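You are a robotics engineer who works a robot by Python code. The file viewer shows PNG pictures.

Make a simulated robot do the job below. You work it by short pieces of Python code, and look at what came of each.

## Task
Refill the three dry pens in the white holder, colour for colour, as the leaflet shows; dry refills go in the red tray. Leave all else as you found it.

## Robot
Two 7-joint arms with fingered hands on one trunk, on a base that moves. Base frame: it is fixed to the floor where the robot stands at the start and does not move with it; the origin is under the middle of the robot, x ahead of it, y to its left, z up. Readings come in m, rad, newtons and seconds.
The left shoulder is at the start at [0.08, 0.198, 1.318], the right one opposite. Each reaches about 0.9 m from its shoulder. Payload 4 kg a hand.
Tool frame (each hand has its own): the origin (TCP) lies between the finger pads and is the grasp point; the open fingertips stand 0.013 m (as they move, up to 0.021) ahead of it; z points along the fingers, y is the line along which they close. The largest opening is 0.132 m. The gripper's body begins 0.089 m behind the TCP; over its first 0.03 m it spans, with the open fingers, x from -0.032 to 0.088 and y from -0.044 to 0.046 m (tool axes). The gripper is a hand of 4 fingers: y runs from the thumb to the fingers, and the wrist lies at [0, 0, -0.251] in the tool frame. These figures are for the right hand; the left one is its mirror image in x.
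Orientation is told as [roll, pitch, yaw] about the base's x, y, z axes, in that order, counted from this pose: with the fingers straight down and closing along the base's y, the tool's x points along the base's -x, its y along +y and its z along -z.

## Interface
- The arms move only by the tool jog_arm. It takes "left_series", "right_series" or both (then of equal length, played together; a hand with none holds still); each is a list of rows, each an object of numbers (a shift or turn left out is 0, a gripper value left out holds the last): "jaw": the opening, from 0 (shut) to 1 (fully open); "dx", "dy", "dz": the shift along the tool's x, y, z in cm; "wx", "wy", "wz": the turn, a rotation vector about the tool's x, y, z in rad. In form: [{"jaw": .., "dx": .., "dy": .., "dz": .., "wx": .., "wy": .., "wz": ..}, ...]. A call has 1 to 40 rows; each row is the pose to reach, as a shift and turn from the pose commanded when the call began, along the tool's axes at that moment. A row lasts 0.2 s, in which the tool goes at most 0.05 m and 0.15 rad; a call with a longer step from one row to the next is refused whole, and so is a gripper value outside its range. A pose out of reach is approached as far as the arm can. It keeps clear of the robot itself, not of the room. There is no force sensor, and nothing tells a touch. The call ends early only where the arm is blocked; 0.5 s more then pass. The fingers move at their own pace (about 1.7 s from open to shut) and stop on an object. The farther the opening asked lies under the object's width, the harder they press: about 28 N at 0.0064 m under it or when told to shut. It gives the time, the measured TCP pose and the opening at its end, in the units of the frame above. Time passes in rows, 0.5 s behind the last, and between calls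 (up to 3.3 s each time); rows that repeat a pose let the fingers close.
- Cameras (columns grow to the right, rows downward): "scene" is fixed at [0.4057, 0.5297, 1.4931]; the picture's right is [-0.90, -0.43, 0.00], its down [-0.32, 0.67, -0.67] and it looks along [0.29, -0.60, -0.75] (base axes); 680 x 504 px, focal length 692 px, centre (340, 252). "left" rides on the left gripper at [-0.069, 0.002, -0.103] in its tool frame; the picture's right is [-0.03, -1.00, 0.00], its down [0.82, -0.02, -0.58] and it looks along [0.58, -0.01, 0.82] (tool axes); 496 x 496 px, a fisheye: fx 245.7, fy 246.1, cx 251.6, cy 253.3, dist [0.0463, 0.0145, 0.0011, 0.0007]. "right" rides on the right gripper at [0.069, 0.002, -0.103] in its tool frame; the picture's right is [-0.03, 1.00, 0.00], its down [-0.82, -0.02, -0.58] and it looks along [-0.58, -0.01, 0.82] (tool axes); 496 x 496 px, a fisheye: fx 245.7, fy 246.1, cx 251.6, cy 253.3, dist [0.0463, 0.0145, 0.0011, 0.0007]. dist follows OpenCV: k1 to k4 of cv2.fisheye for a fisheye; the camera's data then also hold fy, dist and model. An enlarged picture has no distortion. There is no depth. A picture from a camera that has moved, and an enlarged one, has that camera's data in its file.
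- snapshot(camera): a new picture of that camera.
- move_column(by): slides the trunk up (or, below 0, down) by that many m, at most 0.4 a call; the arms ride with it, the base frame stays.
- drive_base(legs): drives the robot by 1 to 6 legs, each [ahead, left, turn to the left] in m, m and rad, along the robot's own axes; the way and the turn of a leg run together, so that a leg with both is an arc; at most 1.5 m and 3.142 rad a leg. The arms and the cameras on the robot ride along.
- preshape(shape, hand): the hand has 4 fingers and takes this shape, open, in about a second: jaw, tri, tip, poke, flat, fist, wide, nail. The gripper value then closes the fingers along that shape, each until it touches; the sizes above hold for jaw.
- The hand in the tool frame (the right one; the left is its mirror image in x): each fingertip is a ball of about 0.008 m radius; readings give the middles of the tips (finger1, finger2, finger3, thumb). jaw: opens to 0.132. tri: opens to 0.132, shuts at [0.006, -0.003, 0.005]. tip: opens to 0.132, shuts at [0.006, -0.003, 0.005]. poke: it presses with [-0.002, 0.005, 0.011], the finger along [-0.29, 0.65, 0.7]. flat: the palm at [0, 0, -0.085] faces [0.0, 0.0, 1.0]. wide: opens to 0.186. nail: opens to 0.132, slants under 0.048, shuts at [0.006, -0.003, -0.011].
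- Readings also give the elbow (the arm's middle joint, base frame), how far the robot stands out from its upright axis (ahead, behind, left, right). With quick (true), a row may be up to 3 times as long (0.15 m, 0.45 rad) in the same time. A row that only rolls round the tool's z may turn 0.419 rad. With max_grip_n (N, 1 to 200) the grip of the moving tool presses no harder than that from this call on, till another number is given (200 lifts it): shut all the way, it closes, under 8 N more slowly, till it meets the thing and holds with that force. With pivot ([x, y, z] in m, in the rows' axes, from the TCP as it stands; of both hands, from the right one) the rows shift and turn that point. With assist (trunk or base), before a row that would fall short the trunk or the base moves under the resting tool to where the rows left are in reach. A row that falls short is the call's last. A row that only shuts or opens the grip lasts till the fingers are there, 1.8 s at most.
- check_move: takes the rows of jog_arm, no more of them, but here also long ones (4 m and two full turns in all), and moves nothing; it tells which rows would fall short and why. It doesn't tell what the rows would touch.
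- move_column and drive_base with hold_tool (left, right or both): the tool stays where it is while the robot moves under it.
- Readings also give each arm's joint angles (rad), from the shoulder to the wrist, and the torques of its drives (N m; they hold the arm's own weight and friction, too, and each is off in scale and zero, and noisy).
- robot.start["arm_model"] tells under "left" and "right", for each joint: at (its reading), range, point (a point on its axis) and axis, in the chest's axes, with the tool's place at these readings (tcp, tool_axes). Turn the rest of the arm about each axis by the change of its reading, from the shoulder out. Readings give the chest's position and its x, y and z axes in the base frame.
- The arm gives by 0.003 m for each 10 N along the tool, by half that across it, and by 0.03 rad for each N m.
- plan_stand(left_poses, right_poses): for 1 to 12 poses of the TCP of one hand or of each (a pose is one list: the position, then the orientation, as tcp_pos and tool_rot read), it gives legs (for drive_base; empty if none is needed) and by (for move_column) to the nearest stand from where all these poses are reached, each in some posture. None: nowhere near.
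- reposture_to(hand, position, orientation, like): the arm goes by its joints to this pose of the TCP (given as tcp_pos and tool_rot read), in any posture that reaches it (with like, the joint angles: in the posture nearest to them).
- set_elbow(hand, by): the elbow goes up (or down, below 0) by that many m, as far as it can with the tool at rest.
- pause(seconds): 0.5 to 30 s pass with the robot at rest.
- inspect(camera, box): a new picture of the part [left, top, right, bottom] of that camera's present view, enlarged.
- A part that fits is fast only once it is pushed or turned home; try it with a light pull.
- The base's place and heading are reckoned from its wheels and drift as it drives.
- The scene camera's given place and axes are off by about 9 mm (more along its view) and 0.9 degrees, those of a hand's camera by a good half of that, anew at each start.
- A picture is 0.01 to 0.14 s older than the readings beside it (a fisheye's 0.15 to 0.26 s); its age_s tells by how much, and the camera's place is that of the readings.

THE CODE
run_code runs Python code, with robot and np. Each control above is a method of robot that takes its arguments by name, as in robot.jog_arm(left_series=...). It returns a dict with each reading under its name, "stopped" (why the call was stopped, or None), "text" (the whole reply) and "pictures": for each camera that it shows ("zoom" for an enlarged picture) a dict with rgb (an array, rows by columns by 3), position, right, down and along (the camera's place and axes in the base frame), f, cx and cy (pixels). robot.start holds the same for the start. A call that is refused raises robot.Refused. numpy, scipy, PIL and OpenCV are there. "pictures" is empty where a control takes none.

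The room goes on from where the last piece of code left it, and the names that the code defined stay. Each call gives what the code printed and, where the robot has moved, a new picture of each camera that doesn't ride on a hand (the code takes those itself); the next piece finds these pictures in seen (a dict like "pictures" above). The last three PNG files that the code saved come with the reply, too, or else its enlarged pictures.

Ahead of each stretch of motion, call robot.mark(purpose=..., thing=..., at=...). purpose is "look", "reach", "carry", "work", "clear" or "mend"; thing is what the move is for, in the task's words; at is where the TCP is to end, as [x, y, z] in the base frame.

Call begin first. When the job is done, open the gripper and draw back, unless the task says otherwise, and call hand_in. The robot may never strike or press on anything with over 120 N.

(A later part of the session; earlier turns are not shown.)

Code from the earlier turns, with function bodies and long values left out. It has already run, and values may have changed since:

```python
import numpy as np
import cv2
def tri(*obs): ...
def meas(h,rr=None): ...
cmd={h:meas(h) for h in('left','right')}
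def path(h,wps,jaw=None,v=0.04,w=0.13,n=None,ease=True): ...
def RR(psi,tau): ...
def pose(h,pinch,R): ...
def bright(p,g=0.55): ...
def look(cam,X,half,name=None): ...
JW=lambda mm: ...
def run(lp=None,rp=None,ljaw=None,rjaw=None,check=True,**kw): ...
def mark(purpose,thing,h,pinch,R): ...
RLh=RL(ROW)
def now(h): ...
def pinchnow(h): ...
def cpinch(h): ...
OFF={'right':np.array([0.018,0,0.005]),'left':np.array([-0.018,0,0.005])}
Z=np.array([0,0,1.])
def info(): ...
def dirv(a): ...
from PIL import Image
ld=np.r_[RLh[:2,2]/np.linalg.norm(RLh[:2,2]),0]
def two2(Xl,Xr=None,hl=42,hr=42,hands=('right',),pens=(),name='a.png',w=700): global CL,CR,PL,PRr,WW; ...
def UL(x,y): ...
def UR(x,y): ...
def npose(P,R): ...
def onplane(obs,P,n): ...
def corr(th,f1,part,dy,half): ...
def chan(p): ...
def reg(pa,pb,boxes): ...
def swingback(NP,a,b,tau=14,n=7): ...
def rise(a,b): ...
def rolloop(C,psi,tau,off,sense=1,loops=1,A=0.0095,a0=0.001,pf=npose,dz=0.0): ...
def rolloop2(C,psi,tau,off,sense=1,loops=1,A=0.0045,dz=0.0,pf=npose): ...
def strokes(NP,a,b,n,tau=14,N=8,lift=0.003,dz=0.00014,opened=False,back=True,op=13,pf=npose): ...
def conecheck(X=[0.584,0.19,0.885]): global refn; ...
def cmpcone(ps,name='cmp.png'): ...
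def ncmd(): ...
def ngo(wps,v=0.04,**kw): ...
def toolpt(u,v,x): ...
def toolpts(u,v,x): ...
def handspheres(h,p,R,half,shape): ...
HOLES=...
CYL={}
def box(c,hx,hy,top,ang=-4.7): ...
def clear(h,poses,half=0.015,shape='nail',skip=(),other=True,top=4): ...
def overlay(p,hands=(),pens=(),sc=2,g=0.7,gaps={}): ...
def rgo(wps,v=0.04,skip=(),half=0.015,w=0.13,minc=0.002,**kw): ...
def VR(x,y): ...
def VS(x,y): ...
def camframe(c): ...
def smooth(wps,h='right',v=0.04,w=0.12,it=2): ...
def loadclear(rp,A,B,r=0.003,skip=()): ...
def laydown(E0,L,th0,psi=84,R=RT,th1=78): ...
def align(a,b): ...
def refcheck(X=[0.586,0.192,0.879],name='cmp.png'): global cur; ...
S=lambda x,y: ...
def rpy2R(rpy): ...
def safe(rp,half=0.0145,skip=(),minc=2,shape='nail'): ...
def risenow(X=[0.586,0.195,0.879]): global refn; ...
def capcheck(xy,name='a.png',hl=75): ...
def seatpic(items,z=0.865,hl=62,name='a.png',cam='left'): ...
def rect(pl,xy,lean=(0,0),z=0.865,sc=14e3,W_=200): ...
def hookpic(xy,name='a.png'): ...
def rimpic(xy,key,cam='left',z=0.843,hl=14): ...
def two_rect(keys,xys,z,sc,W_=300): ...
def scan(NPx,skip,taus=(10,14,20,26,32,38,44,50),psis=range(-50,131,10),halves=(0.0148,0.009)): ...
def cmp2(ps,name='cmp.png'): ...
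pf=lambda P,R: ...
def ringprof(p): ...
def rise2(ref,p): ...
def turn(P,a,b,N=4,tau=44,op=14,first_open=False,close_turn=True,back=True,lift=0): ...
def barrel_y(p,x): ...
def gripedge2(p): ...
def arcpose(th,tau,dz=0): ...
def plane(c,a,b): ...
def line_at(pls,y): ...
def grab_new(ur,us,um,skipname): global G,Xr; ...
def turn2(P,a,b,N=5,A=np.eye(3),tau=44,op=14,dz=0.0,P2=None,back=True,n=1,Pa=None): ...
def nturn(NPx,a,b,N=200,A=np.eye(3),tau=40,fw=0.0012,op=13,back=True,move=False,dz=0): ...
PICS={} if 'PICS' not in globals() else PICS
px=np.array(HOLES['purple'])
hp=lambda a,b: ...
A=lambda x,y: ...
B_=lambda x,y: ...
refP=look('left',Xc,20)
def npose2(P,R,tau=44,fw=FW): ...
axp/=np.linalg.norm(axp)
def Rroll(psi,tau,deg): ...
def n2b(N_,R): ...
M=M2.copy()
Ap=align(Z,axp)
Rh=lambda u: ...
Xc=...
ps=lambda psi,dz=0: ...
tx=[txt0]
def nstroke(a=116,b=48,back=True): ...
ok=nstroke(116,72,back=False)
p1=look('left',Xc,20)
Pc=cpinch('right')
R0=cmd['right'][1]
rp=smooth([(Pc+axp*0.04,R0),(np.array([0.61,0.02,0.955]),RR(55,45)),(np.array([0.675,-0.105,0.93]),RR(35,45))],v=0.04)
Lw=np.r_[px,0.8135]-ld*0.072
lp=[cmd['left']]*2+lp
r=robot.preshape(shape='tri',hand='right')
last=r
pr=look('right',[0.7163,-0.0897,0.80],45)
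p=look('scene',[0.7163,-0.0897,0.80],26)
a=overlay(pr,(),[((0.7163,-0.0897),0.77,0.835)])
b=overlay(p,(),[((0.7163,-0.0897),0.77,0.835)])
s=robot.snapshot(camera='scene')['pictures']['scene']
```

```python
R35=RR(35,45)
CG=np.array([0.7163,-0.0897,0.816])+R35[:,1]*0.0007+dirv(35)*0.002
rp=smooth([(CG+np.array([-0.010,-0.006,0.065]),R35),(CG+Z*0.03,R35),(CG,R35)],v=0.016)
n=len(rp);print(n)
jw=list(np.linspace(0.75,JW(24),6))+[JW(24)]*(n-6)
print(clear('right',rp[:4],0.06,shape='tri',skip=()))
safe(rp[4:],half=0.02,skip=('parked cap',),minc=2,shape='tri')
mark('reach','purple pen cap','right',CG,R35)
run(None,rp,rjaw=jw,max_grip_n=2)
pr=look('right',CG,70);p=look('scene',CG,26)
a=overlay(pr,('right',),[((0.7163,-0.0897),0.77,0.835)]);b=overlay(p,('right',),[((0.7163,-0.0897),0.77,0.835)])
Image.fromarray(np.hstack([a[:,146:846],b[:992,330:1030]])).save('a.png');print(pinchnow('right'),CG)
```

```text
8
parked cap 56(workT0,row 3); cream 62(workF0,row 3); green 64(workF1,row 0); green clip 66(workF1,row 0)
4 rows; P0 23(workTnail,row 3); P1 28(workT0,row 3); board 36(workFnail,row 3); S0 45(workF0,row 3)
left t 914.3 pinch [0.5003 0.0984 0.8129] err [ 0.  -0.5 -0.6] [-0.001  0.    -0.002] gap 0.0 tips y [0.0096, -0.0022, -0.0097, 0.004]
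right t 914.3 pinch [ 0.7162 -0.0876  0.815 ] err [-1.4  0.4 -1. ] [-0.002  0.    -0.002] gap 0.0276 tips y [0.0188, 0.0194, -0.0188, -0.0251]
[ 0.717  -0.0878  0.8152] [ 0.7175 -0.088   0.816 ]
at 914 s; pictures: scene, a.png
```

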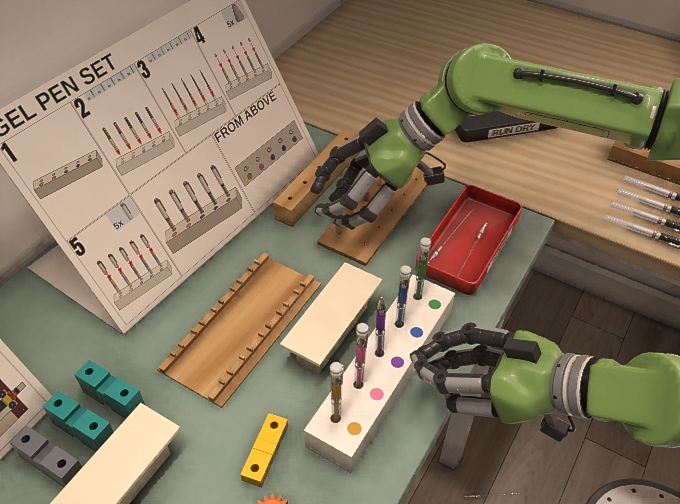

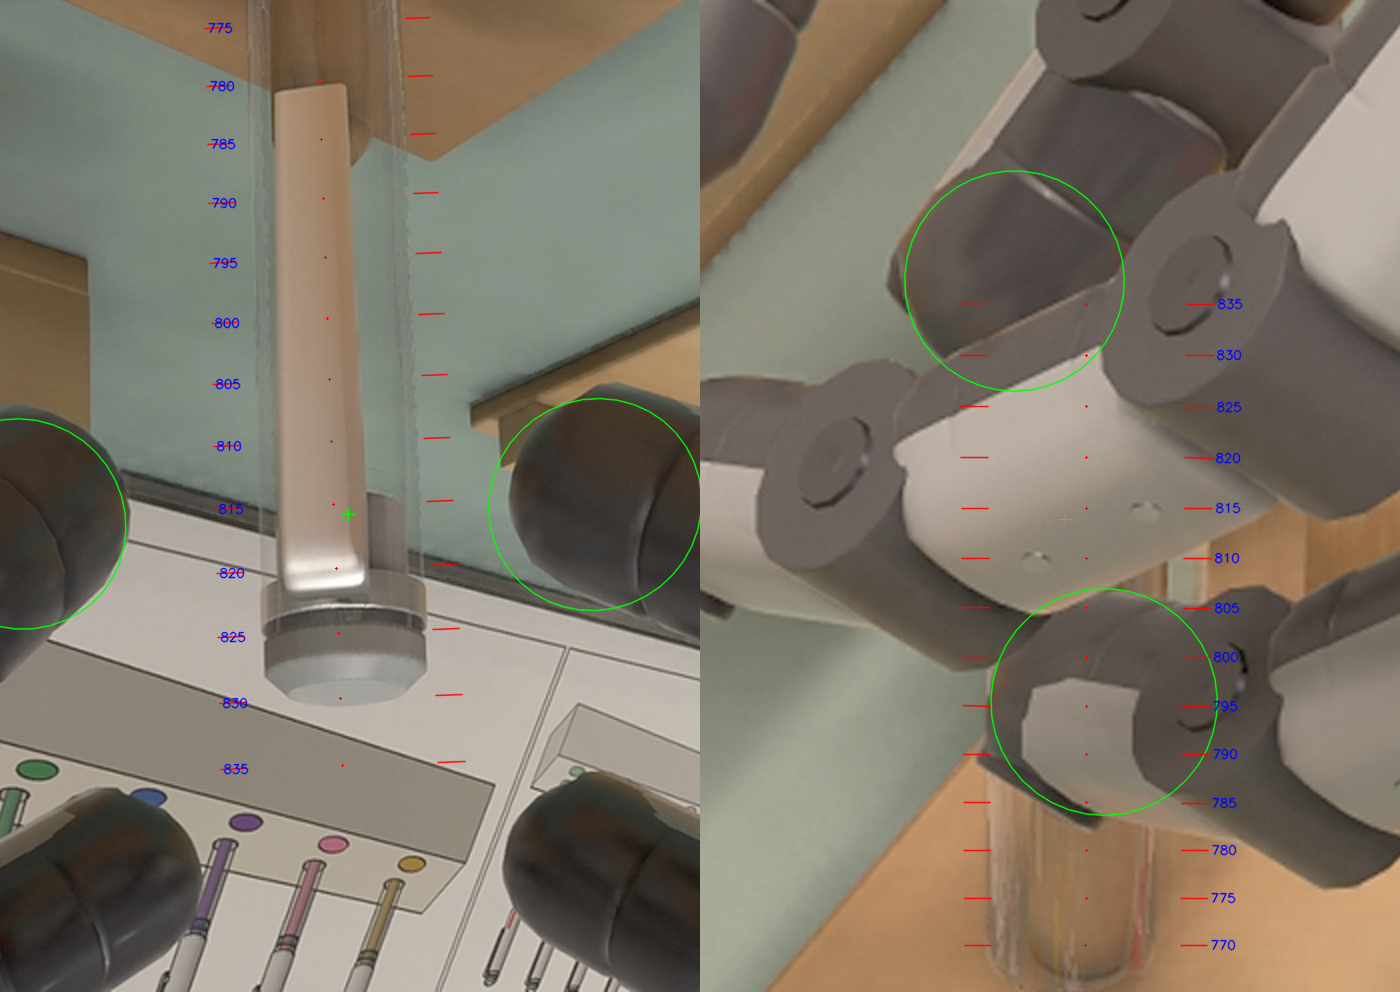

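```python
CG2=CG+dirv(35)*0.0003
rp=[pf(CG2,R35),pf(CG2,R35)]+[pf(CG2+Z*s,R35) for s in (0.003,0.01,0.02,0.03)]
mark('carry','purple pen cap','right',[0.573,0.091,0.89],RR(76,45))
run(None,rp,rjaw=[JW(24),0,0,0,0,0],max_grip_n=2)
pr=look('right',CG2+Z*0.015,90);p=look('scene',CG2+Z*0.015,32)
a=overlay(pr,('right',),[((0.7163,-0.0897),0.79,0.865)]);b=overlay(p,('right',),[((0.7163,-0.0897),0.79,0.865)])
Image.fromarray(np.hstack([a[:,146:846],b[:992,330:1030]])).save('a.png')
pl=look('left',[0.574,0.09,0.86],70)
Image.fromarray(overlay(pl,(),[(HOLES['purple'],0.80,0.90)])).save('b.png')
for psi in (70,73,76,80,85):
    print(psi,clear('right',[pf(M+axp*s,Ap@RR(psi,45)) for s in (0.072,0.05,0.03,0.012)]+[pf([0.573,0.091,0.8905],RR(psi,45))],0.013,shape='tri',skip=('purple',)))
```

```text
left t 916.6 pinch [0.5004 0.0985 0.8128] err [ 0.1 -0.4 -0.7] [-0.001  0.    -0.002] gap 0.0 tips y [0.0096, -0.0022, -0.0097, 0.004]
right t 916.6 pinch [ 0.7169 -0.088   0.8464] err [-0.8 -0.2  0.3] [-0.003  0.001 -0.003] gap 0.0043 tips y [0.013, 0.005, -0.0074, -0.0115]
70 pink clip 9(idleFnail,row 4); pink 10(idleFnail,row 4); blue 22(workT1,row 4); blue clip 30(workT1,row 4)
73 pink clip 10(idleFnail,row 4); pink 10(idleFnail,row 4); blue 24(workT1,row 4); green clip 28(cam,row 3)
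76 pink clip 11(idleFnail,row 4); pink 11(idleFnail,row 4); blue 26(workT1,row 4); green clip 27(cam,row 3)
80 pink 12(idleFnail,row 4); pink clip 12(idleFnail,row 4); green clip 25(cam,row 3); green 26(cam,row 3)
85 pink 14(idleFnail,row 4); pink clip 14(idleFnail,row 4); blue 25(workF1,row 3); green clip 25(cam,row 3)
at 917 s; pictures: scene, a.png, b.png
```

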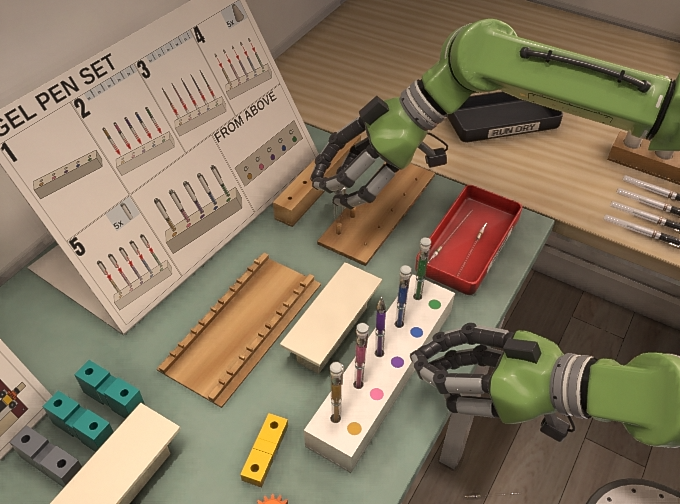

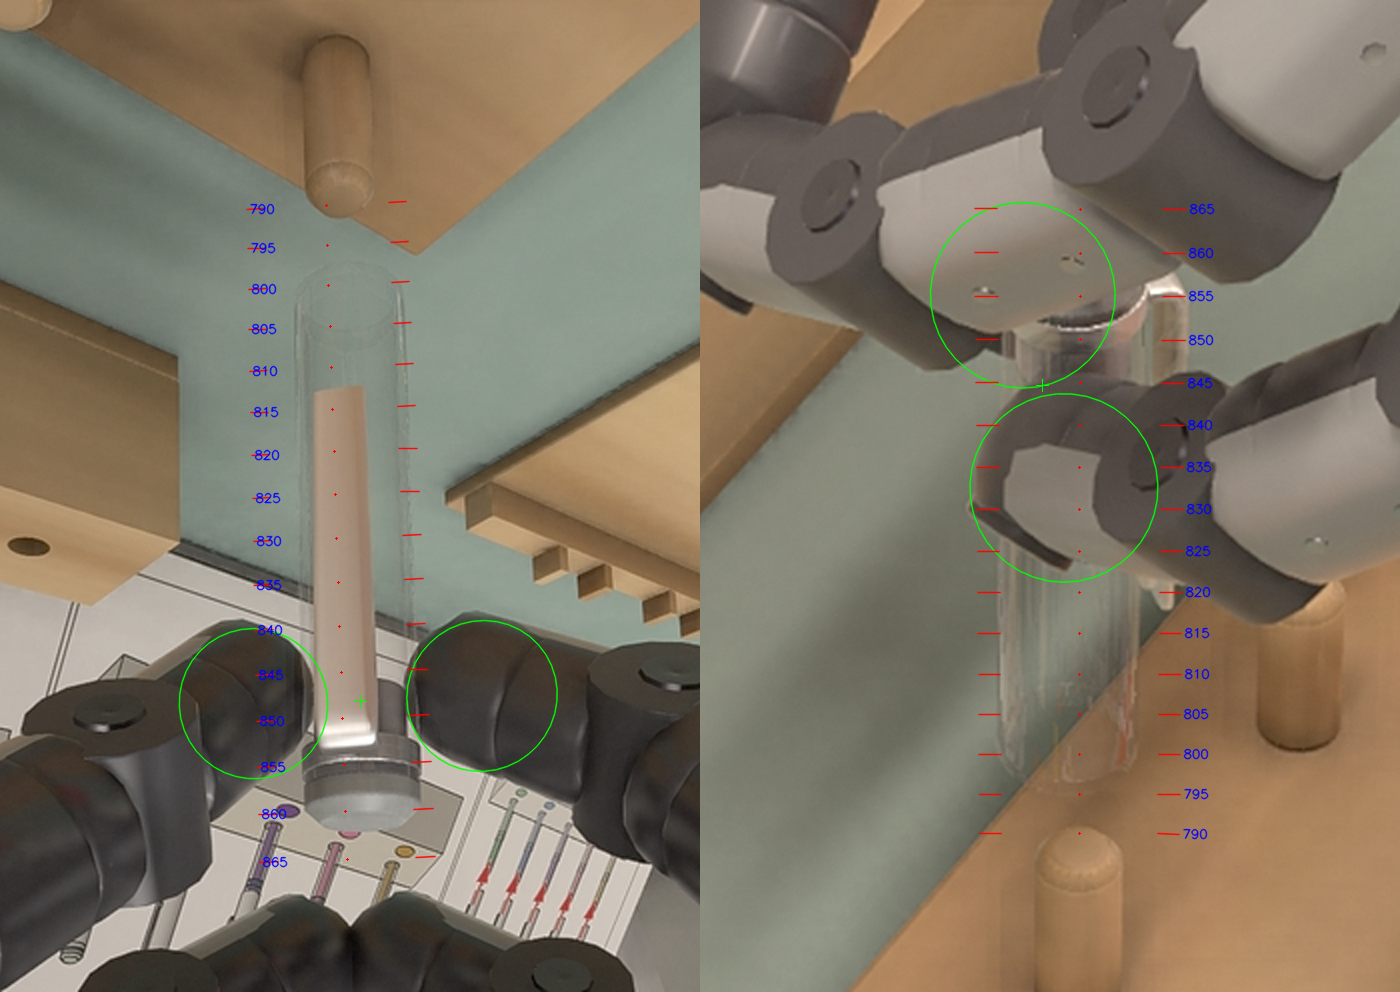

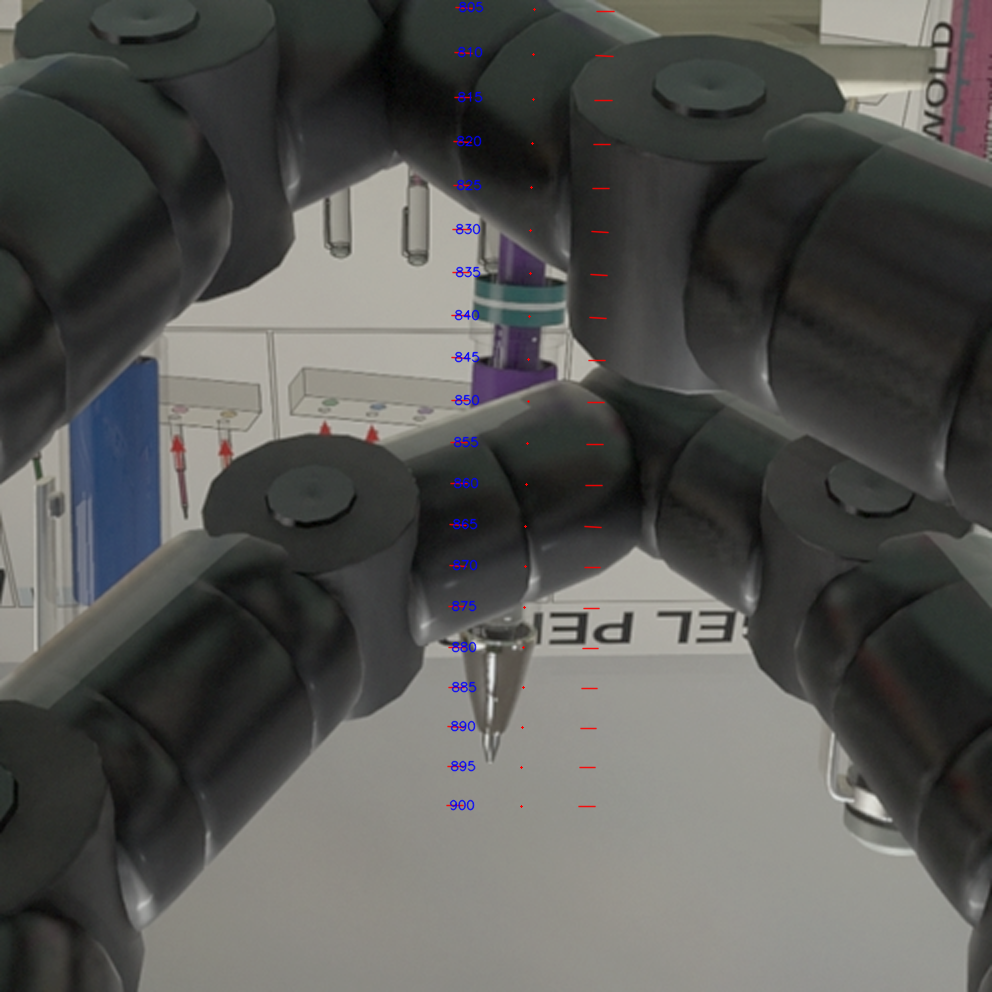

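```python
CYL.pop('parked cap',None)
R77p=Ap@RR(77,45)
PH=M+axp*0.072+np.array([0.0003,0.0003,0])
rp=smooth([(CG2+np.array([-0.01,0.005,0.08]),RR(42,45)),(np.array([0.635,0.02,0.972]),RR(66,45)),(PH+axp*0.012,R77p),(PH,R77p)],v=0.035)
safe(rp,half=0.013,skip=(),minc=3,shape='tri')
print(loadclear(rp,OFF['right'],OFF['right']+R35.T@(-Z*0.048),r=0.0065,skip=('purple','purple clip')))
run(None,rp,rjaw=0,max_grip_n=2)
two2(M+Z*0.02,hl=30,hr=40,hands=())
```

```text
10 rows; purple 41(workFnail,row 9); purple clip 43(workFnail,row 9); blue 54(workT0,row 9); pink clip 58(workFnail,row 9)
[('P0', 18, 0), ('blue', 29, 8), ('pink clip', 35, 9), ('board', 37, 0)]
left t 919.0 pinch [0.5005 0.0987 0.8127] err [ 0.2 -0.2 -0.8] [-0.002  0.    -0.003] gap 0.0 tips y [0.0096, -0.0022, -0.0097, 0.004]
right t 919.0 pinch [0.5797 0.0854 0.9527] err [0.5 0.9 0.6] [-0.005  0.003  0.002] gap 0.0042 tips y [0.013, 0.005, -0.0074, -0.0115]
at 919 s; pictures: scene, a.png
```

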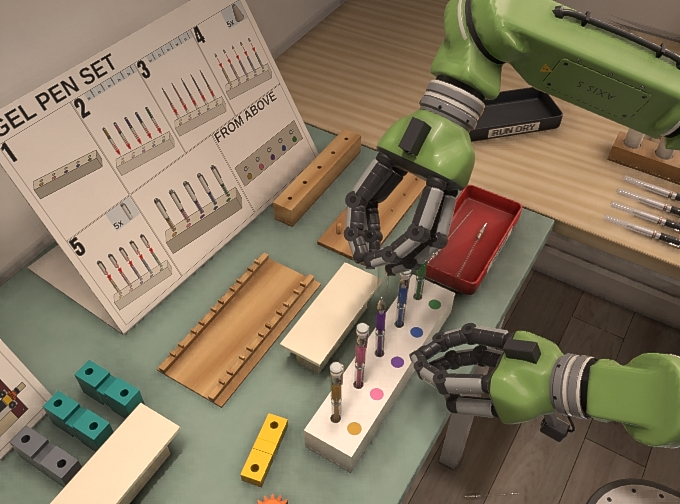

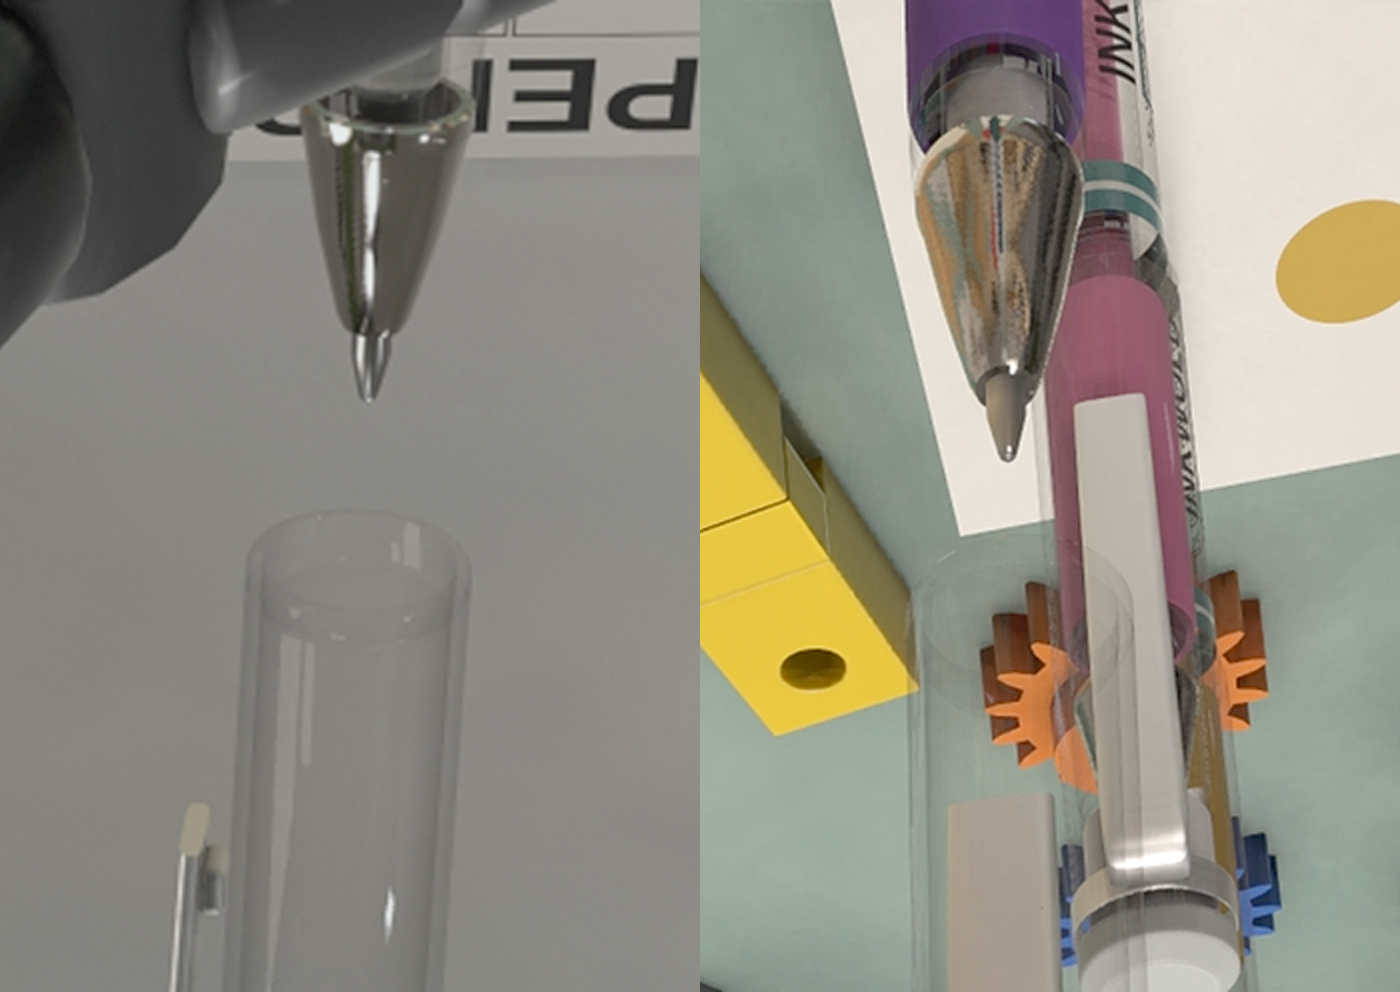

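```python
Cm,r1=tri(UL(359,562),UR(1021,622));Pt,r2=tri(UL(368,401),UR(1008,460));Cb,r3=tri(UL(388,110),UR(998,195))
d=Cm-Pt;h=d@axp;lat=d-h*axp;print(Cm,Pt,Cb,r1,r2,r3,h,lat,(Pt-Cb)/np.linalg.norm(Pt-Cb))
assert np.linalg.norm(lat)<0.002
P=cpinch('right')-lat*0.85
rp=[pf(P-axp*s,R77p) for s in (0.002,0.007,0.015,0.024,0.032,0.040)]
safe([pf(P-axp*0.062,R77p)],half=0.013,skip=('purple',),minc=2,shape='tri')
run(None,rp,rjaw=0,max_grip_n=2)
two2(M-Z*0.005,hl=45,hr=70,hands=())
```

```text
[0.5771 0.0877 0.9055] [0.5769 0.0879 0.8959] [0.5761 0.0888 0.8791] [0.0006, 0.0006] [0.0008, 0.0008] [0.0009, 0.0009] 0.009603736543975658 [-0.0003  0.0003  0.    ] [ 0.0434 -0.0498  0.9978]
1 rows; pink clip 13(idleFnail,row 0); pink 14(idleFnail,row 0); green clip 24(cam,row 0); green 25(cam,row 0)
left t 920.6 pinch [0.5005 0.0987 0.8128] err [ 0.2 -0.2 -0.7] [-0.002  0.    -0.003] gap 0.0 tips y [0.0096, -0.0022, -0.0097, 0.004]
right t 920.6 pinch [0.5772 0.0879 0.912 ] err [-0.4  1.6 -0.2] [-0.003  0.002  0.001] gap 0.0042 tips y [0.0118, 0.005, -0.0074, -0.0115]
at 921 s; pictures: scene, a.png
```

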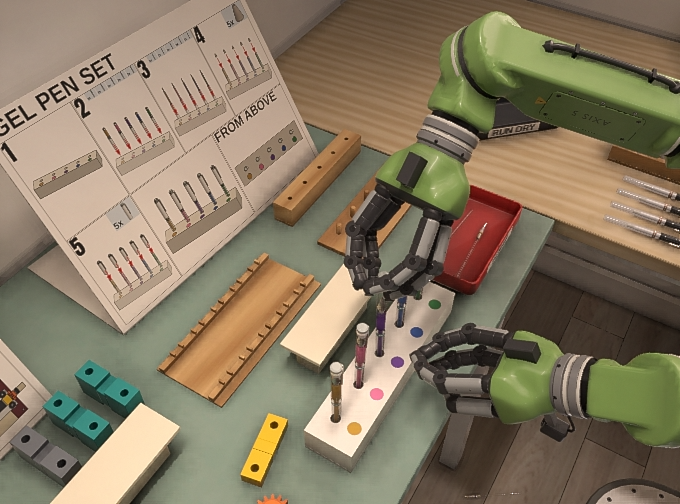

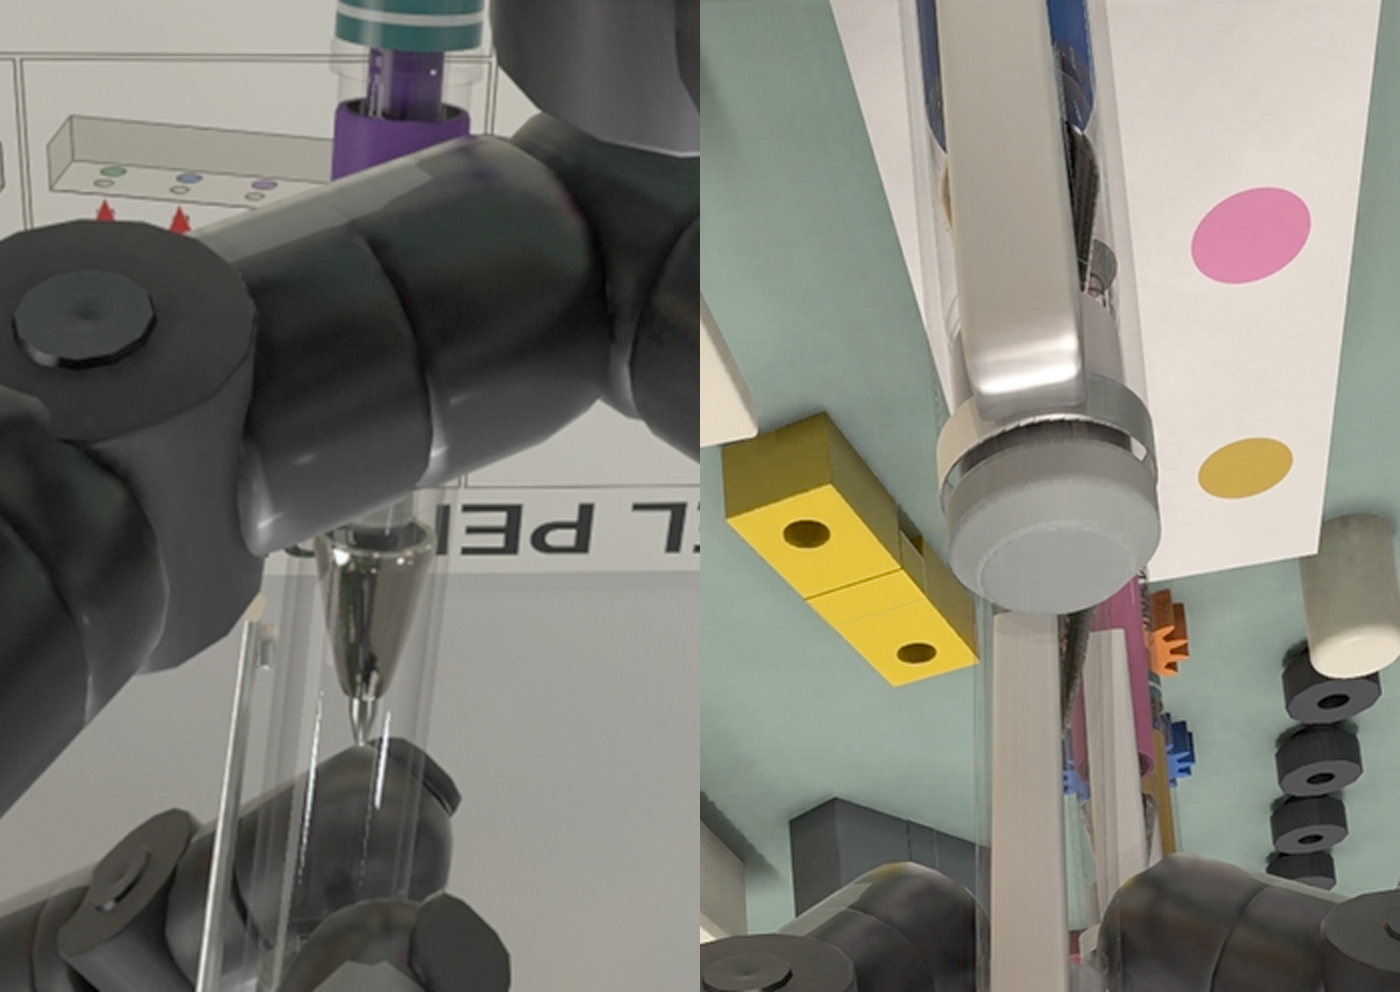

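```python
R77u=RR(77,45)
PU=np.array([0.5728,0.0915,0.8905])
rp=smooth([(np.array([0.5752,0.0890,0.900]),align(Z,np.array([0.025,-0.025,1]))@R77u),(PU,R77u)],v=0.005)
safe(rp,half=0.02,skip=('purple',),minc=2,shape='tri')
run(None,rp,rjaw=0,max_grip_n=2)
two2(np.array([0.572,0.092,0.868]),hl=55,hr=90,hands=('right',),pens=[(HOLES['purple'],0.83,0.91)])
Image.fromarray(rimpic(HOLES['purple'],'purple loose')).save('b.png');print(PICS.keys())
```

```text
6 rows; pink 14(idleFnail,row 5); pink clip 15(idleFnail,row 5); green 27(cam,row 5); green clip 27(cam,row 5)
left t 922.1 pinch [0.5003 0.0986 0.8128] err [ 0.  -0.3 -0.7] [-0.002  0.    -0.003] gap 0.0 tips y [0.0096, -0.0022, -0.0097, 0.004]
right t 922.1 pinch [0.572  0.092  0.8907] err [-0.8  0.5  0.1] [-0.003  0.004  0.002] gap 0.0042 tips y [0.0118, 0.005, -0.0074, -0.0115]
dict_keys(['green loose', 'green loose rim', 'pink rim', 'orange rim', 'pink cone', 'orange cone', 'pink top', 'orange top', 'green pressed', 'green rim', 'purple home', 'purple top', 'purple hooked', 'purple loose'])
at 922 s; pictures: scene, a.png, b.png
```

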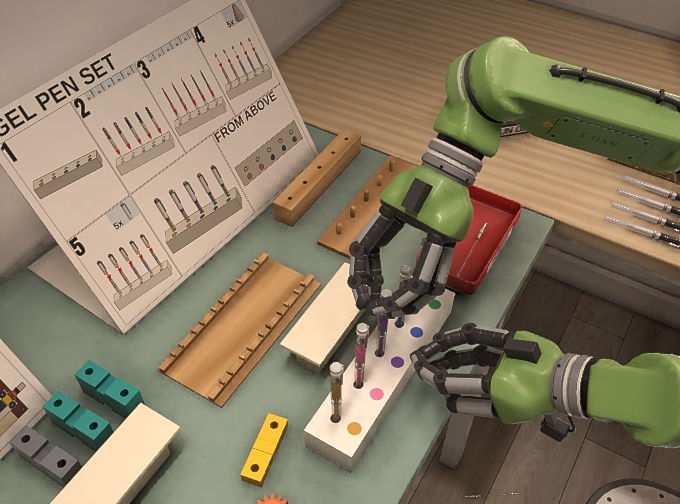

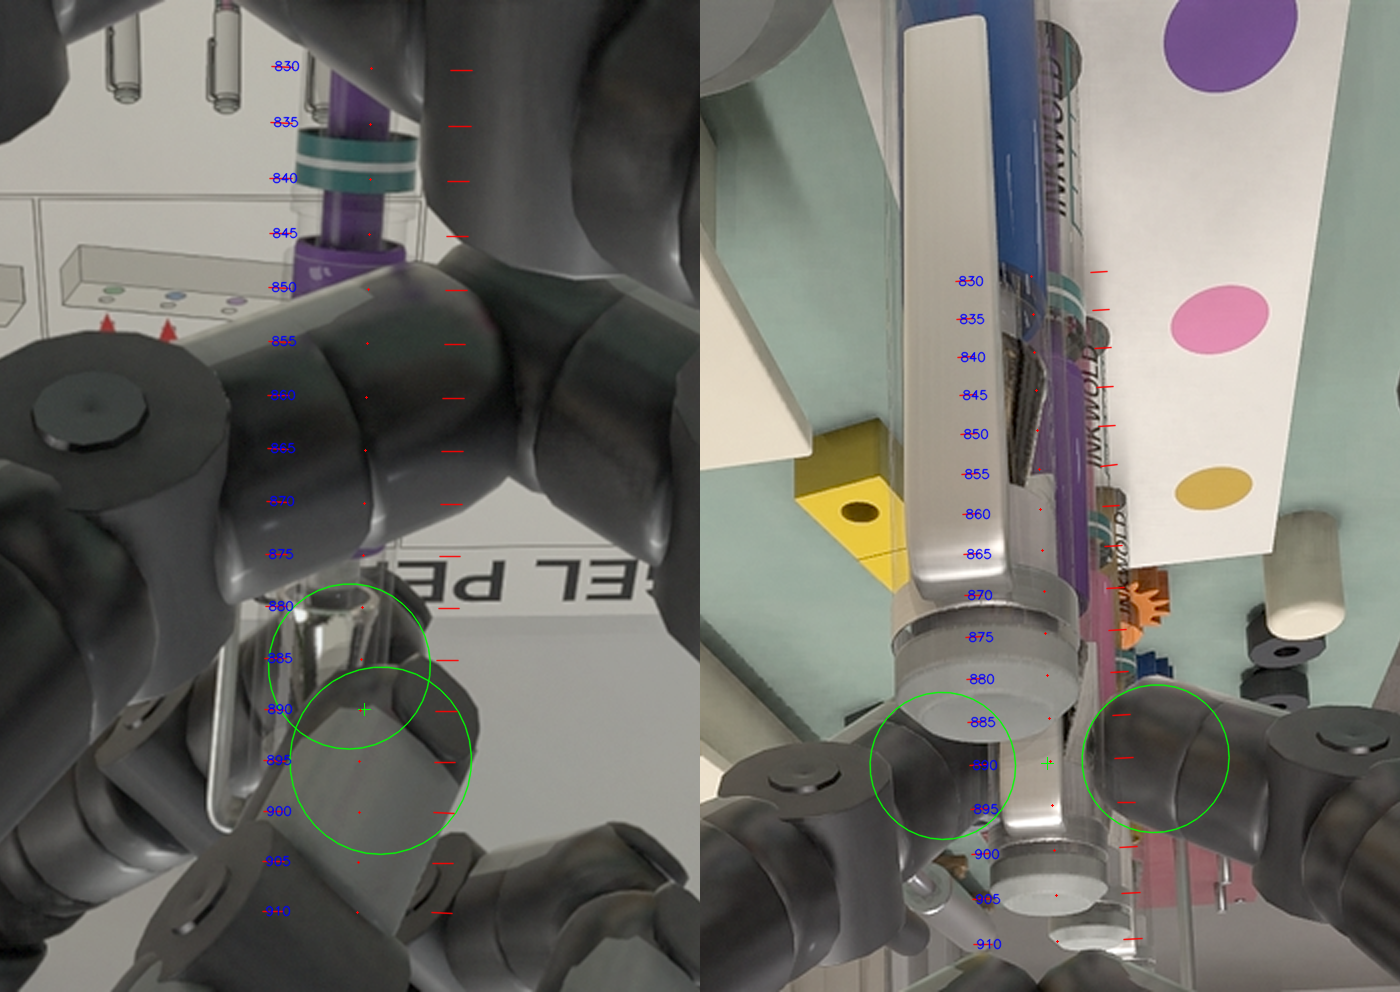

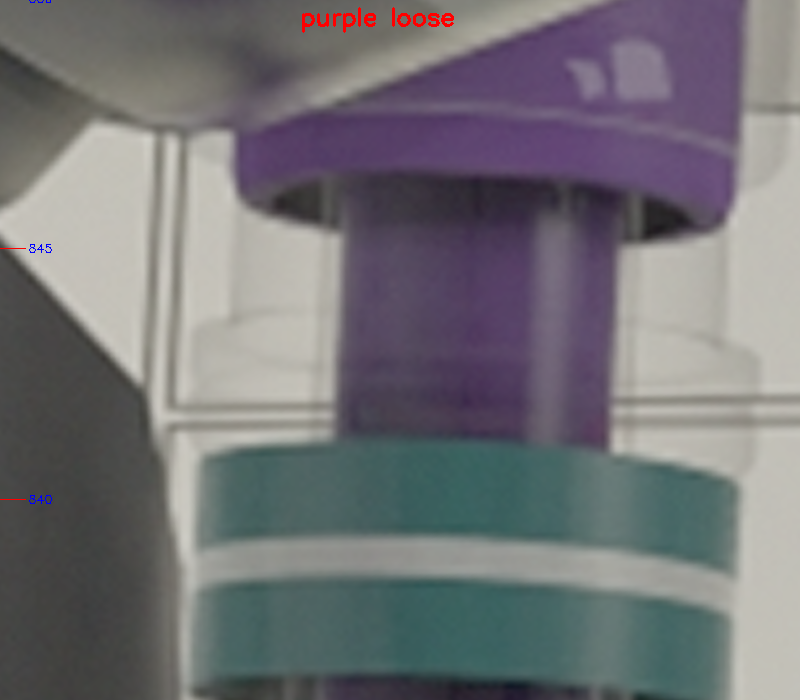

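```python
PT=np.array([0.5732,0.0895,0.9185])
mark('work','purple pen cap','right',PT-Z*0.02,R77u)
rp=[pf(PU-Z*0.0015,R77u),pf(PU-Z*0.0015,R77u),pf(PU+Z*0.008,R77u),pf(PU+Z*0.02,R77u),pf(PT,R77u),pf(PT,R77u)]
run(None,rp,rjaw=[0]+[JW(20)]*4+[0],max_grip_n=30)
BR=np.array(last['right_joint torques'])
two2(np.array([0.572,0.091,0.905]),hl=30,hr=55,hands=('right',),pens=[(HOLES['purple'],0.89,0.92)])
Image.fromarray(rimpic(HOLES['purple'],'purple loose')).save('b.png')
```

```text
left t 925.5 pinch [0.5004 0.0987 0.8128] err [ 0.1 -0.2 -0.7] [-0.002  0.    -0.003] gap 0.0 tips y [0.0096, -0.0022, -0.0097, 0.004]
right t 925.5 pinch [0.5739 0.092  0.9183] err [ 0.7  2.5 -0.3] [-0.003  0.004  0.002] gap 0.0 tips y [0.0074, 0.0061, -0.0058, -0.0039]
at 927 s; pictures: scene, a.png, b.png
```

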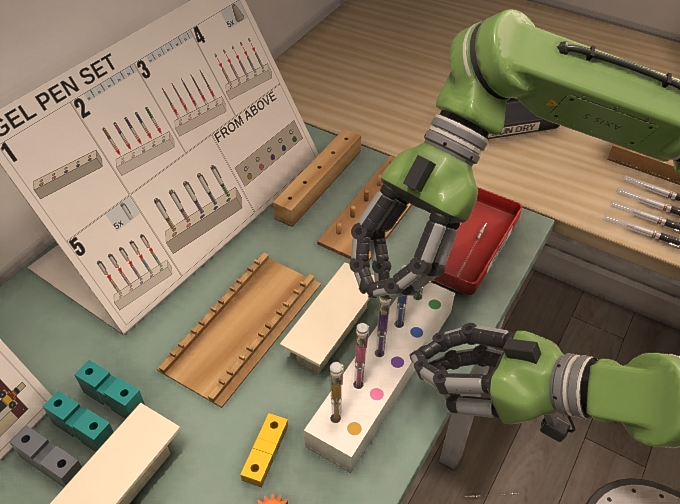

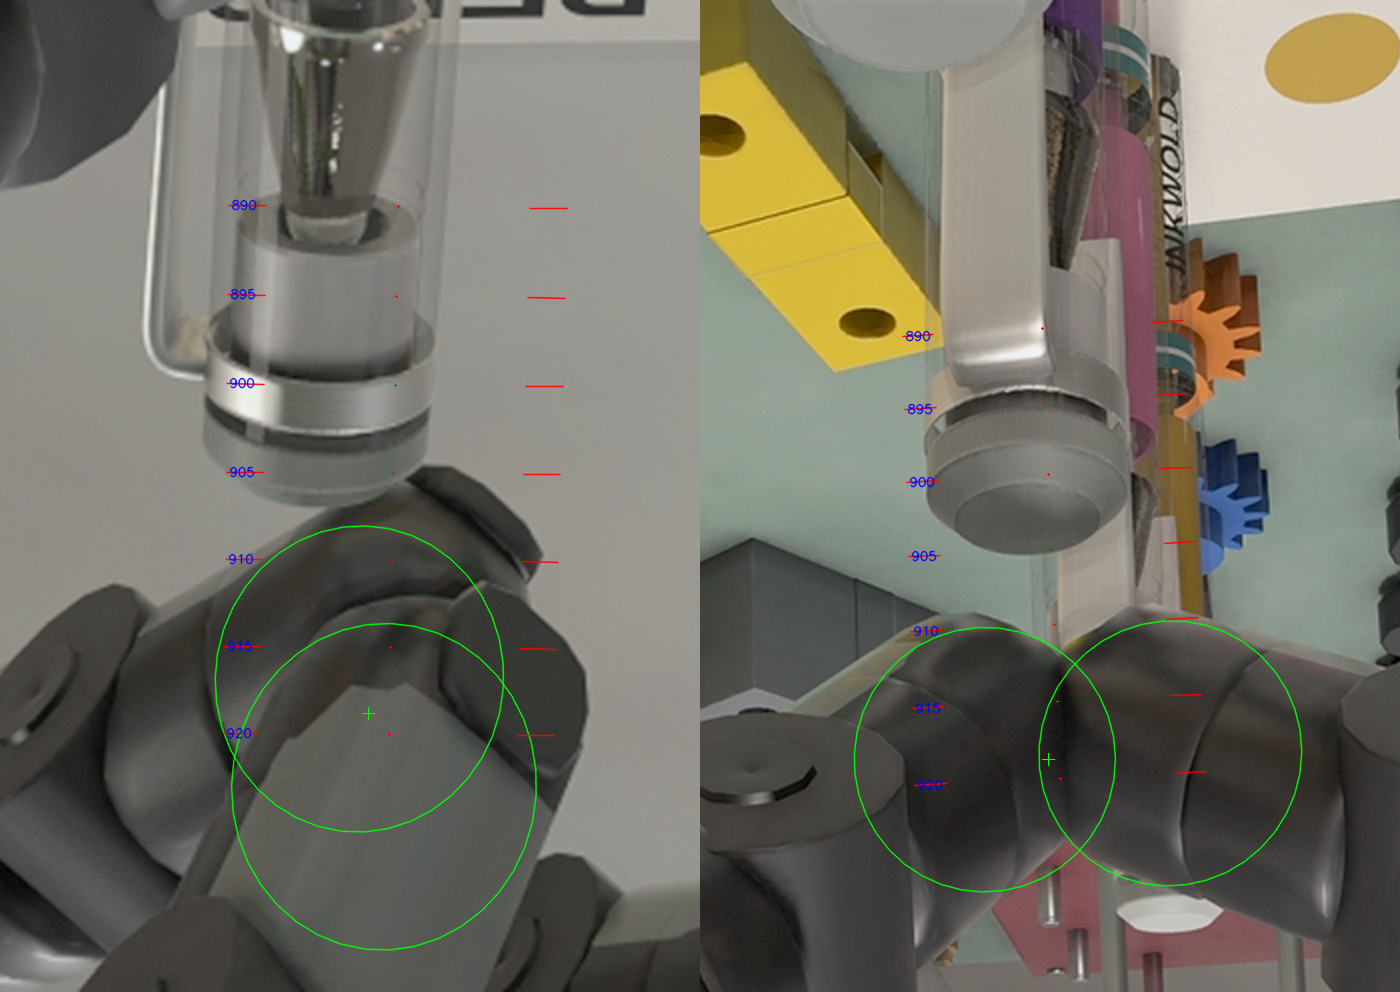

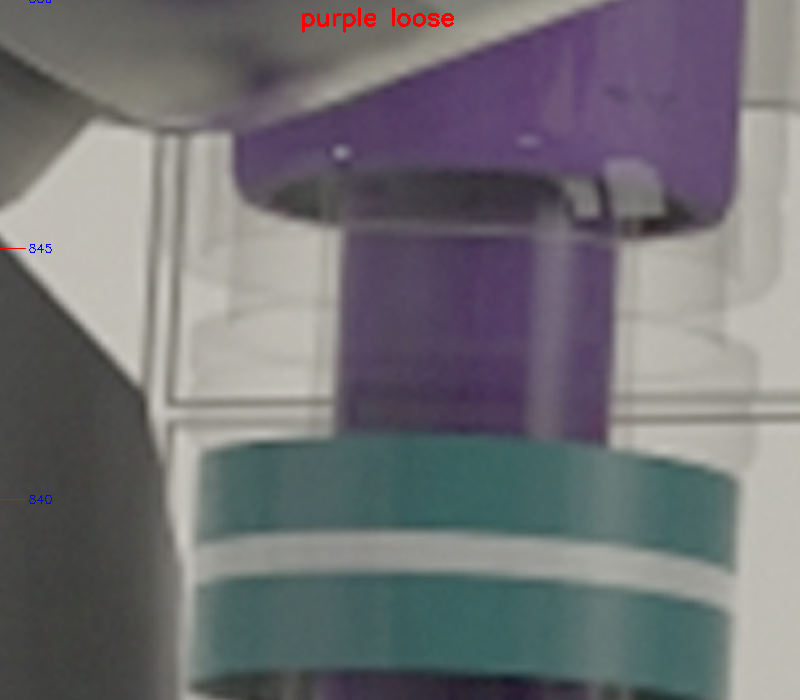

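```python
Ct,r1=tri(UL(316,474),UR(1028,518));Cr,r2=tri(UL(318,383),UR(1025,425));print(Ct,r1,Cr,r2,pinchnow('right'),cpinch('right'))
t,R=now('right');tp=np.array(last['right_fingertips']);print(tp, t+R@((tp[0]+tp[3])/2))
print(tri(UL(368,713),UR(1048,759)))
```

```text
[0.5724 0.0887 0.9051] [0.0003, 0.0003] [0.5722 0.0885 0.8995] [0.0007, 0.0007] [0.5724 0.0918 0.9191] [0.5732 0.0895 0.9185]
[[ 0.0182  0.0074  0.0051]
 [-0.0179  0.0061  0.005 ]
 [-0.0178 -0.0058  0.0053]
 [ 0.018  -0.0039  0.0067]] [0.5709 0.0927 0.9184]
(array([0.5725, 0.0918, 0.9191]), [0.0, 0.0])
at 929 s; pictures: none, as the robot has not moved
```

```python
PT2=np.array([0.5737,0.0874,0.9185])
rp=[pf(PT2-Z*s,R77u) for s in (0.002,0.006,0.010,0.015,0.020,0.020)]
safe(rp,half=0.008,skip=('purple',),minc=2,shape='tri')
run(None,rp,rjaw=0,max_grip_n=30)
info()
two2(np.array([0.572,0.091,0.905]),hl=30,hr=55,hands=('right',),pens=[(HOLES['purple'],0.89,0.92)])
Image.fromarray(np.hstack([rect(PICS['purple home'],HOLES['purple'],z=0.843,sc=50e3,W_=400)[250:950],rimpic(HOLES['purple'],'purple pressed')])).save('b.png')
```

```text
6 rows; pink clip 18(idleFnail,row 4); pink 19(idleFnail,row 4); blue 25(workT1,row 4); blue clip 33(workT1,row 4)
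left t 932.4 pinch [0.4985 0.0997 0.8149] err [-1.8  0.8  1.4] [-0.001 -0.002  0.   ] gap 0.0 tips y [0.0096, -0.0022, -0.0097, 0.004]
right t 932.4 pinch [0.5744 0.0881 0.9093] err [ 0.6  0.7 10.8] [-0.001 -0.007 -0.001] gap 0.0 tips y [0.0074, 0.0039, -0.005, -0.0023]
tips [ 9.6  7.5 -2.2  1.  -9.7  7.2  4.  -0.1] [ 7.4  5.1  3.9  5.2 -5.   5.1 -2.3  4.3]
F L [-1.3  0.1 -0.6] R [  2.    1.1 -18.9]
[0.5004 0.099  0.8143] [0.5753 0.0883 0.9098]
at 932 s; pictures: scene, a.png, b.png
```

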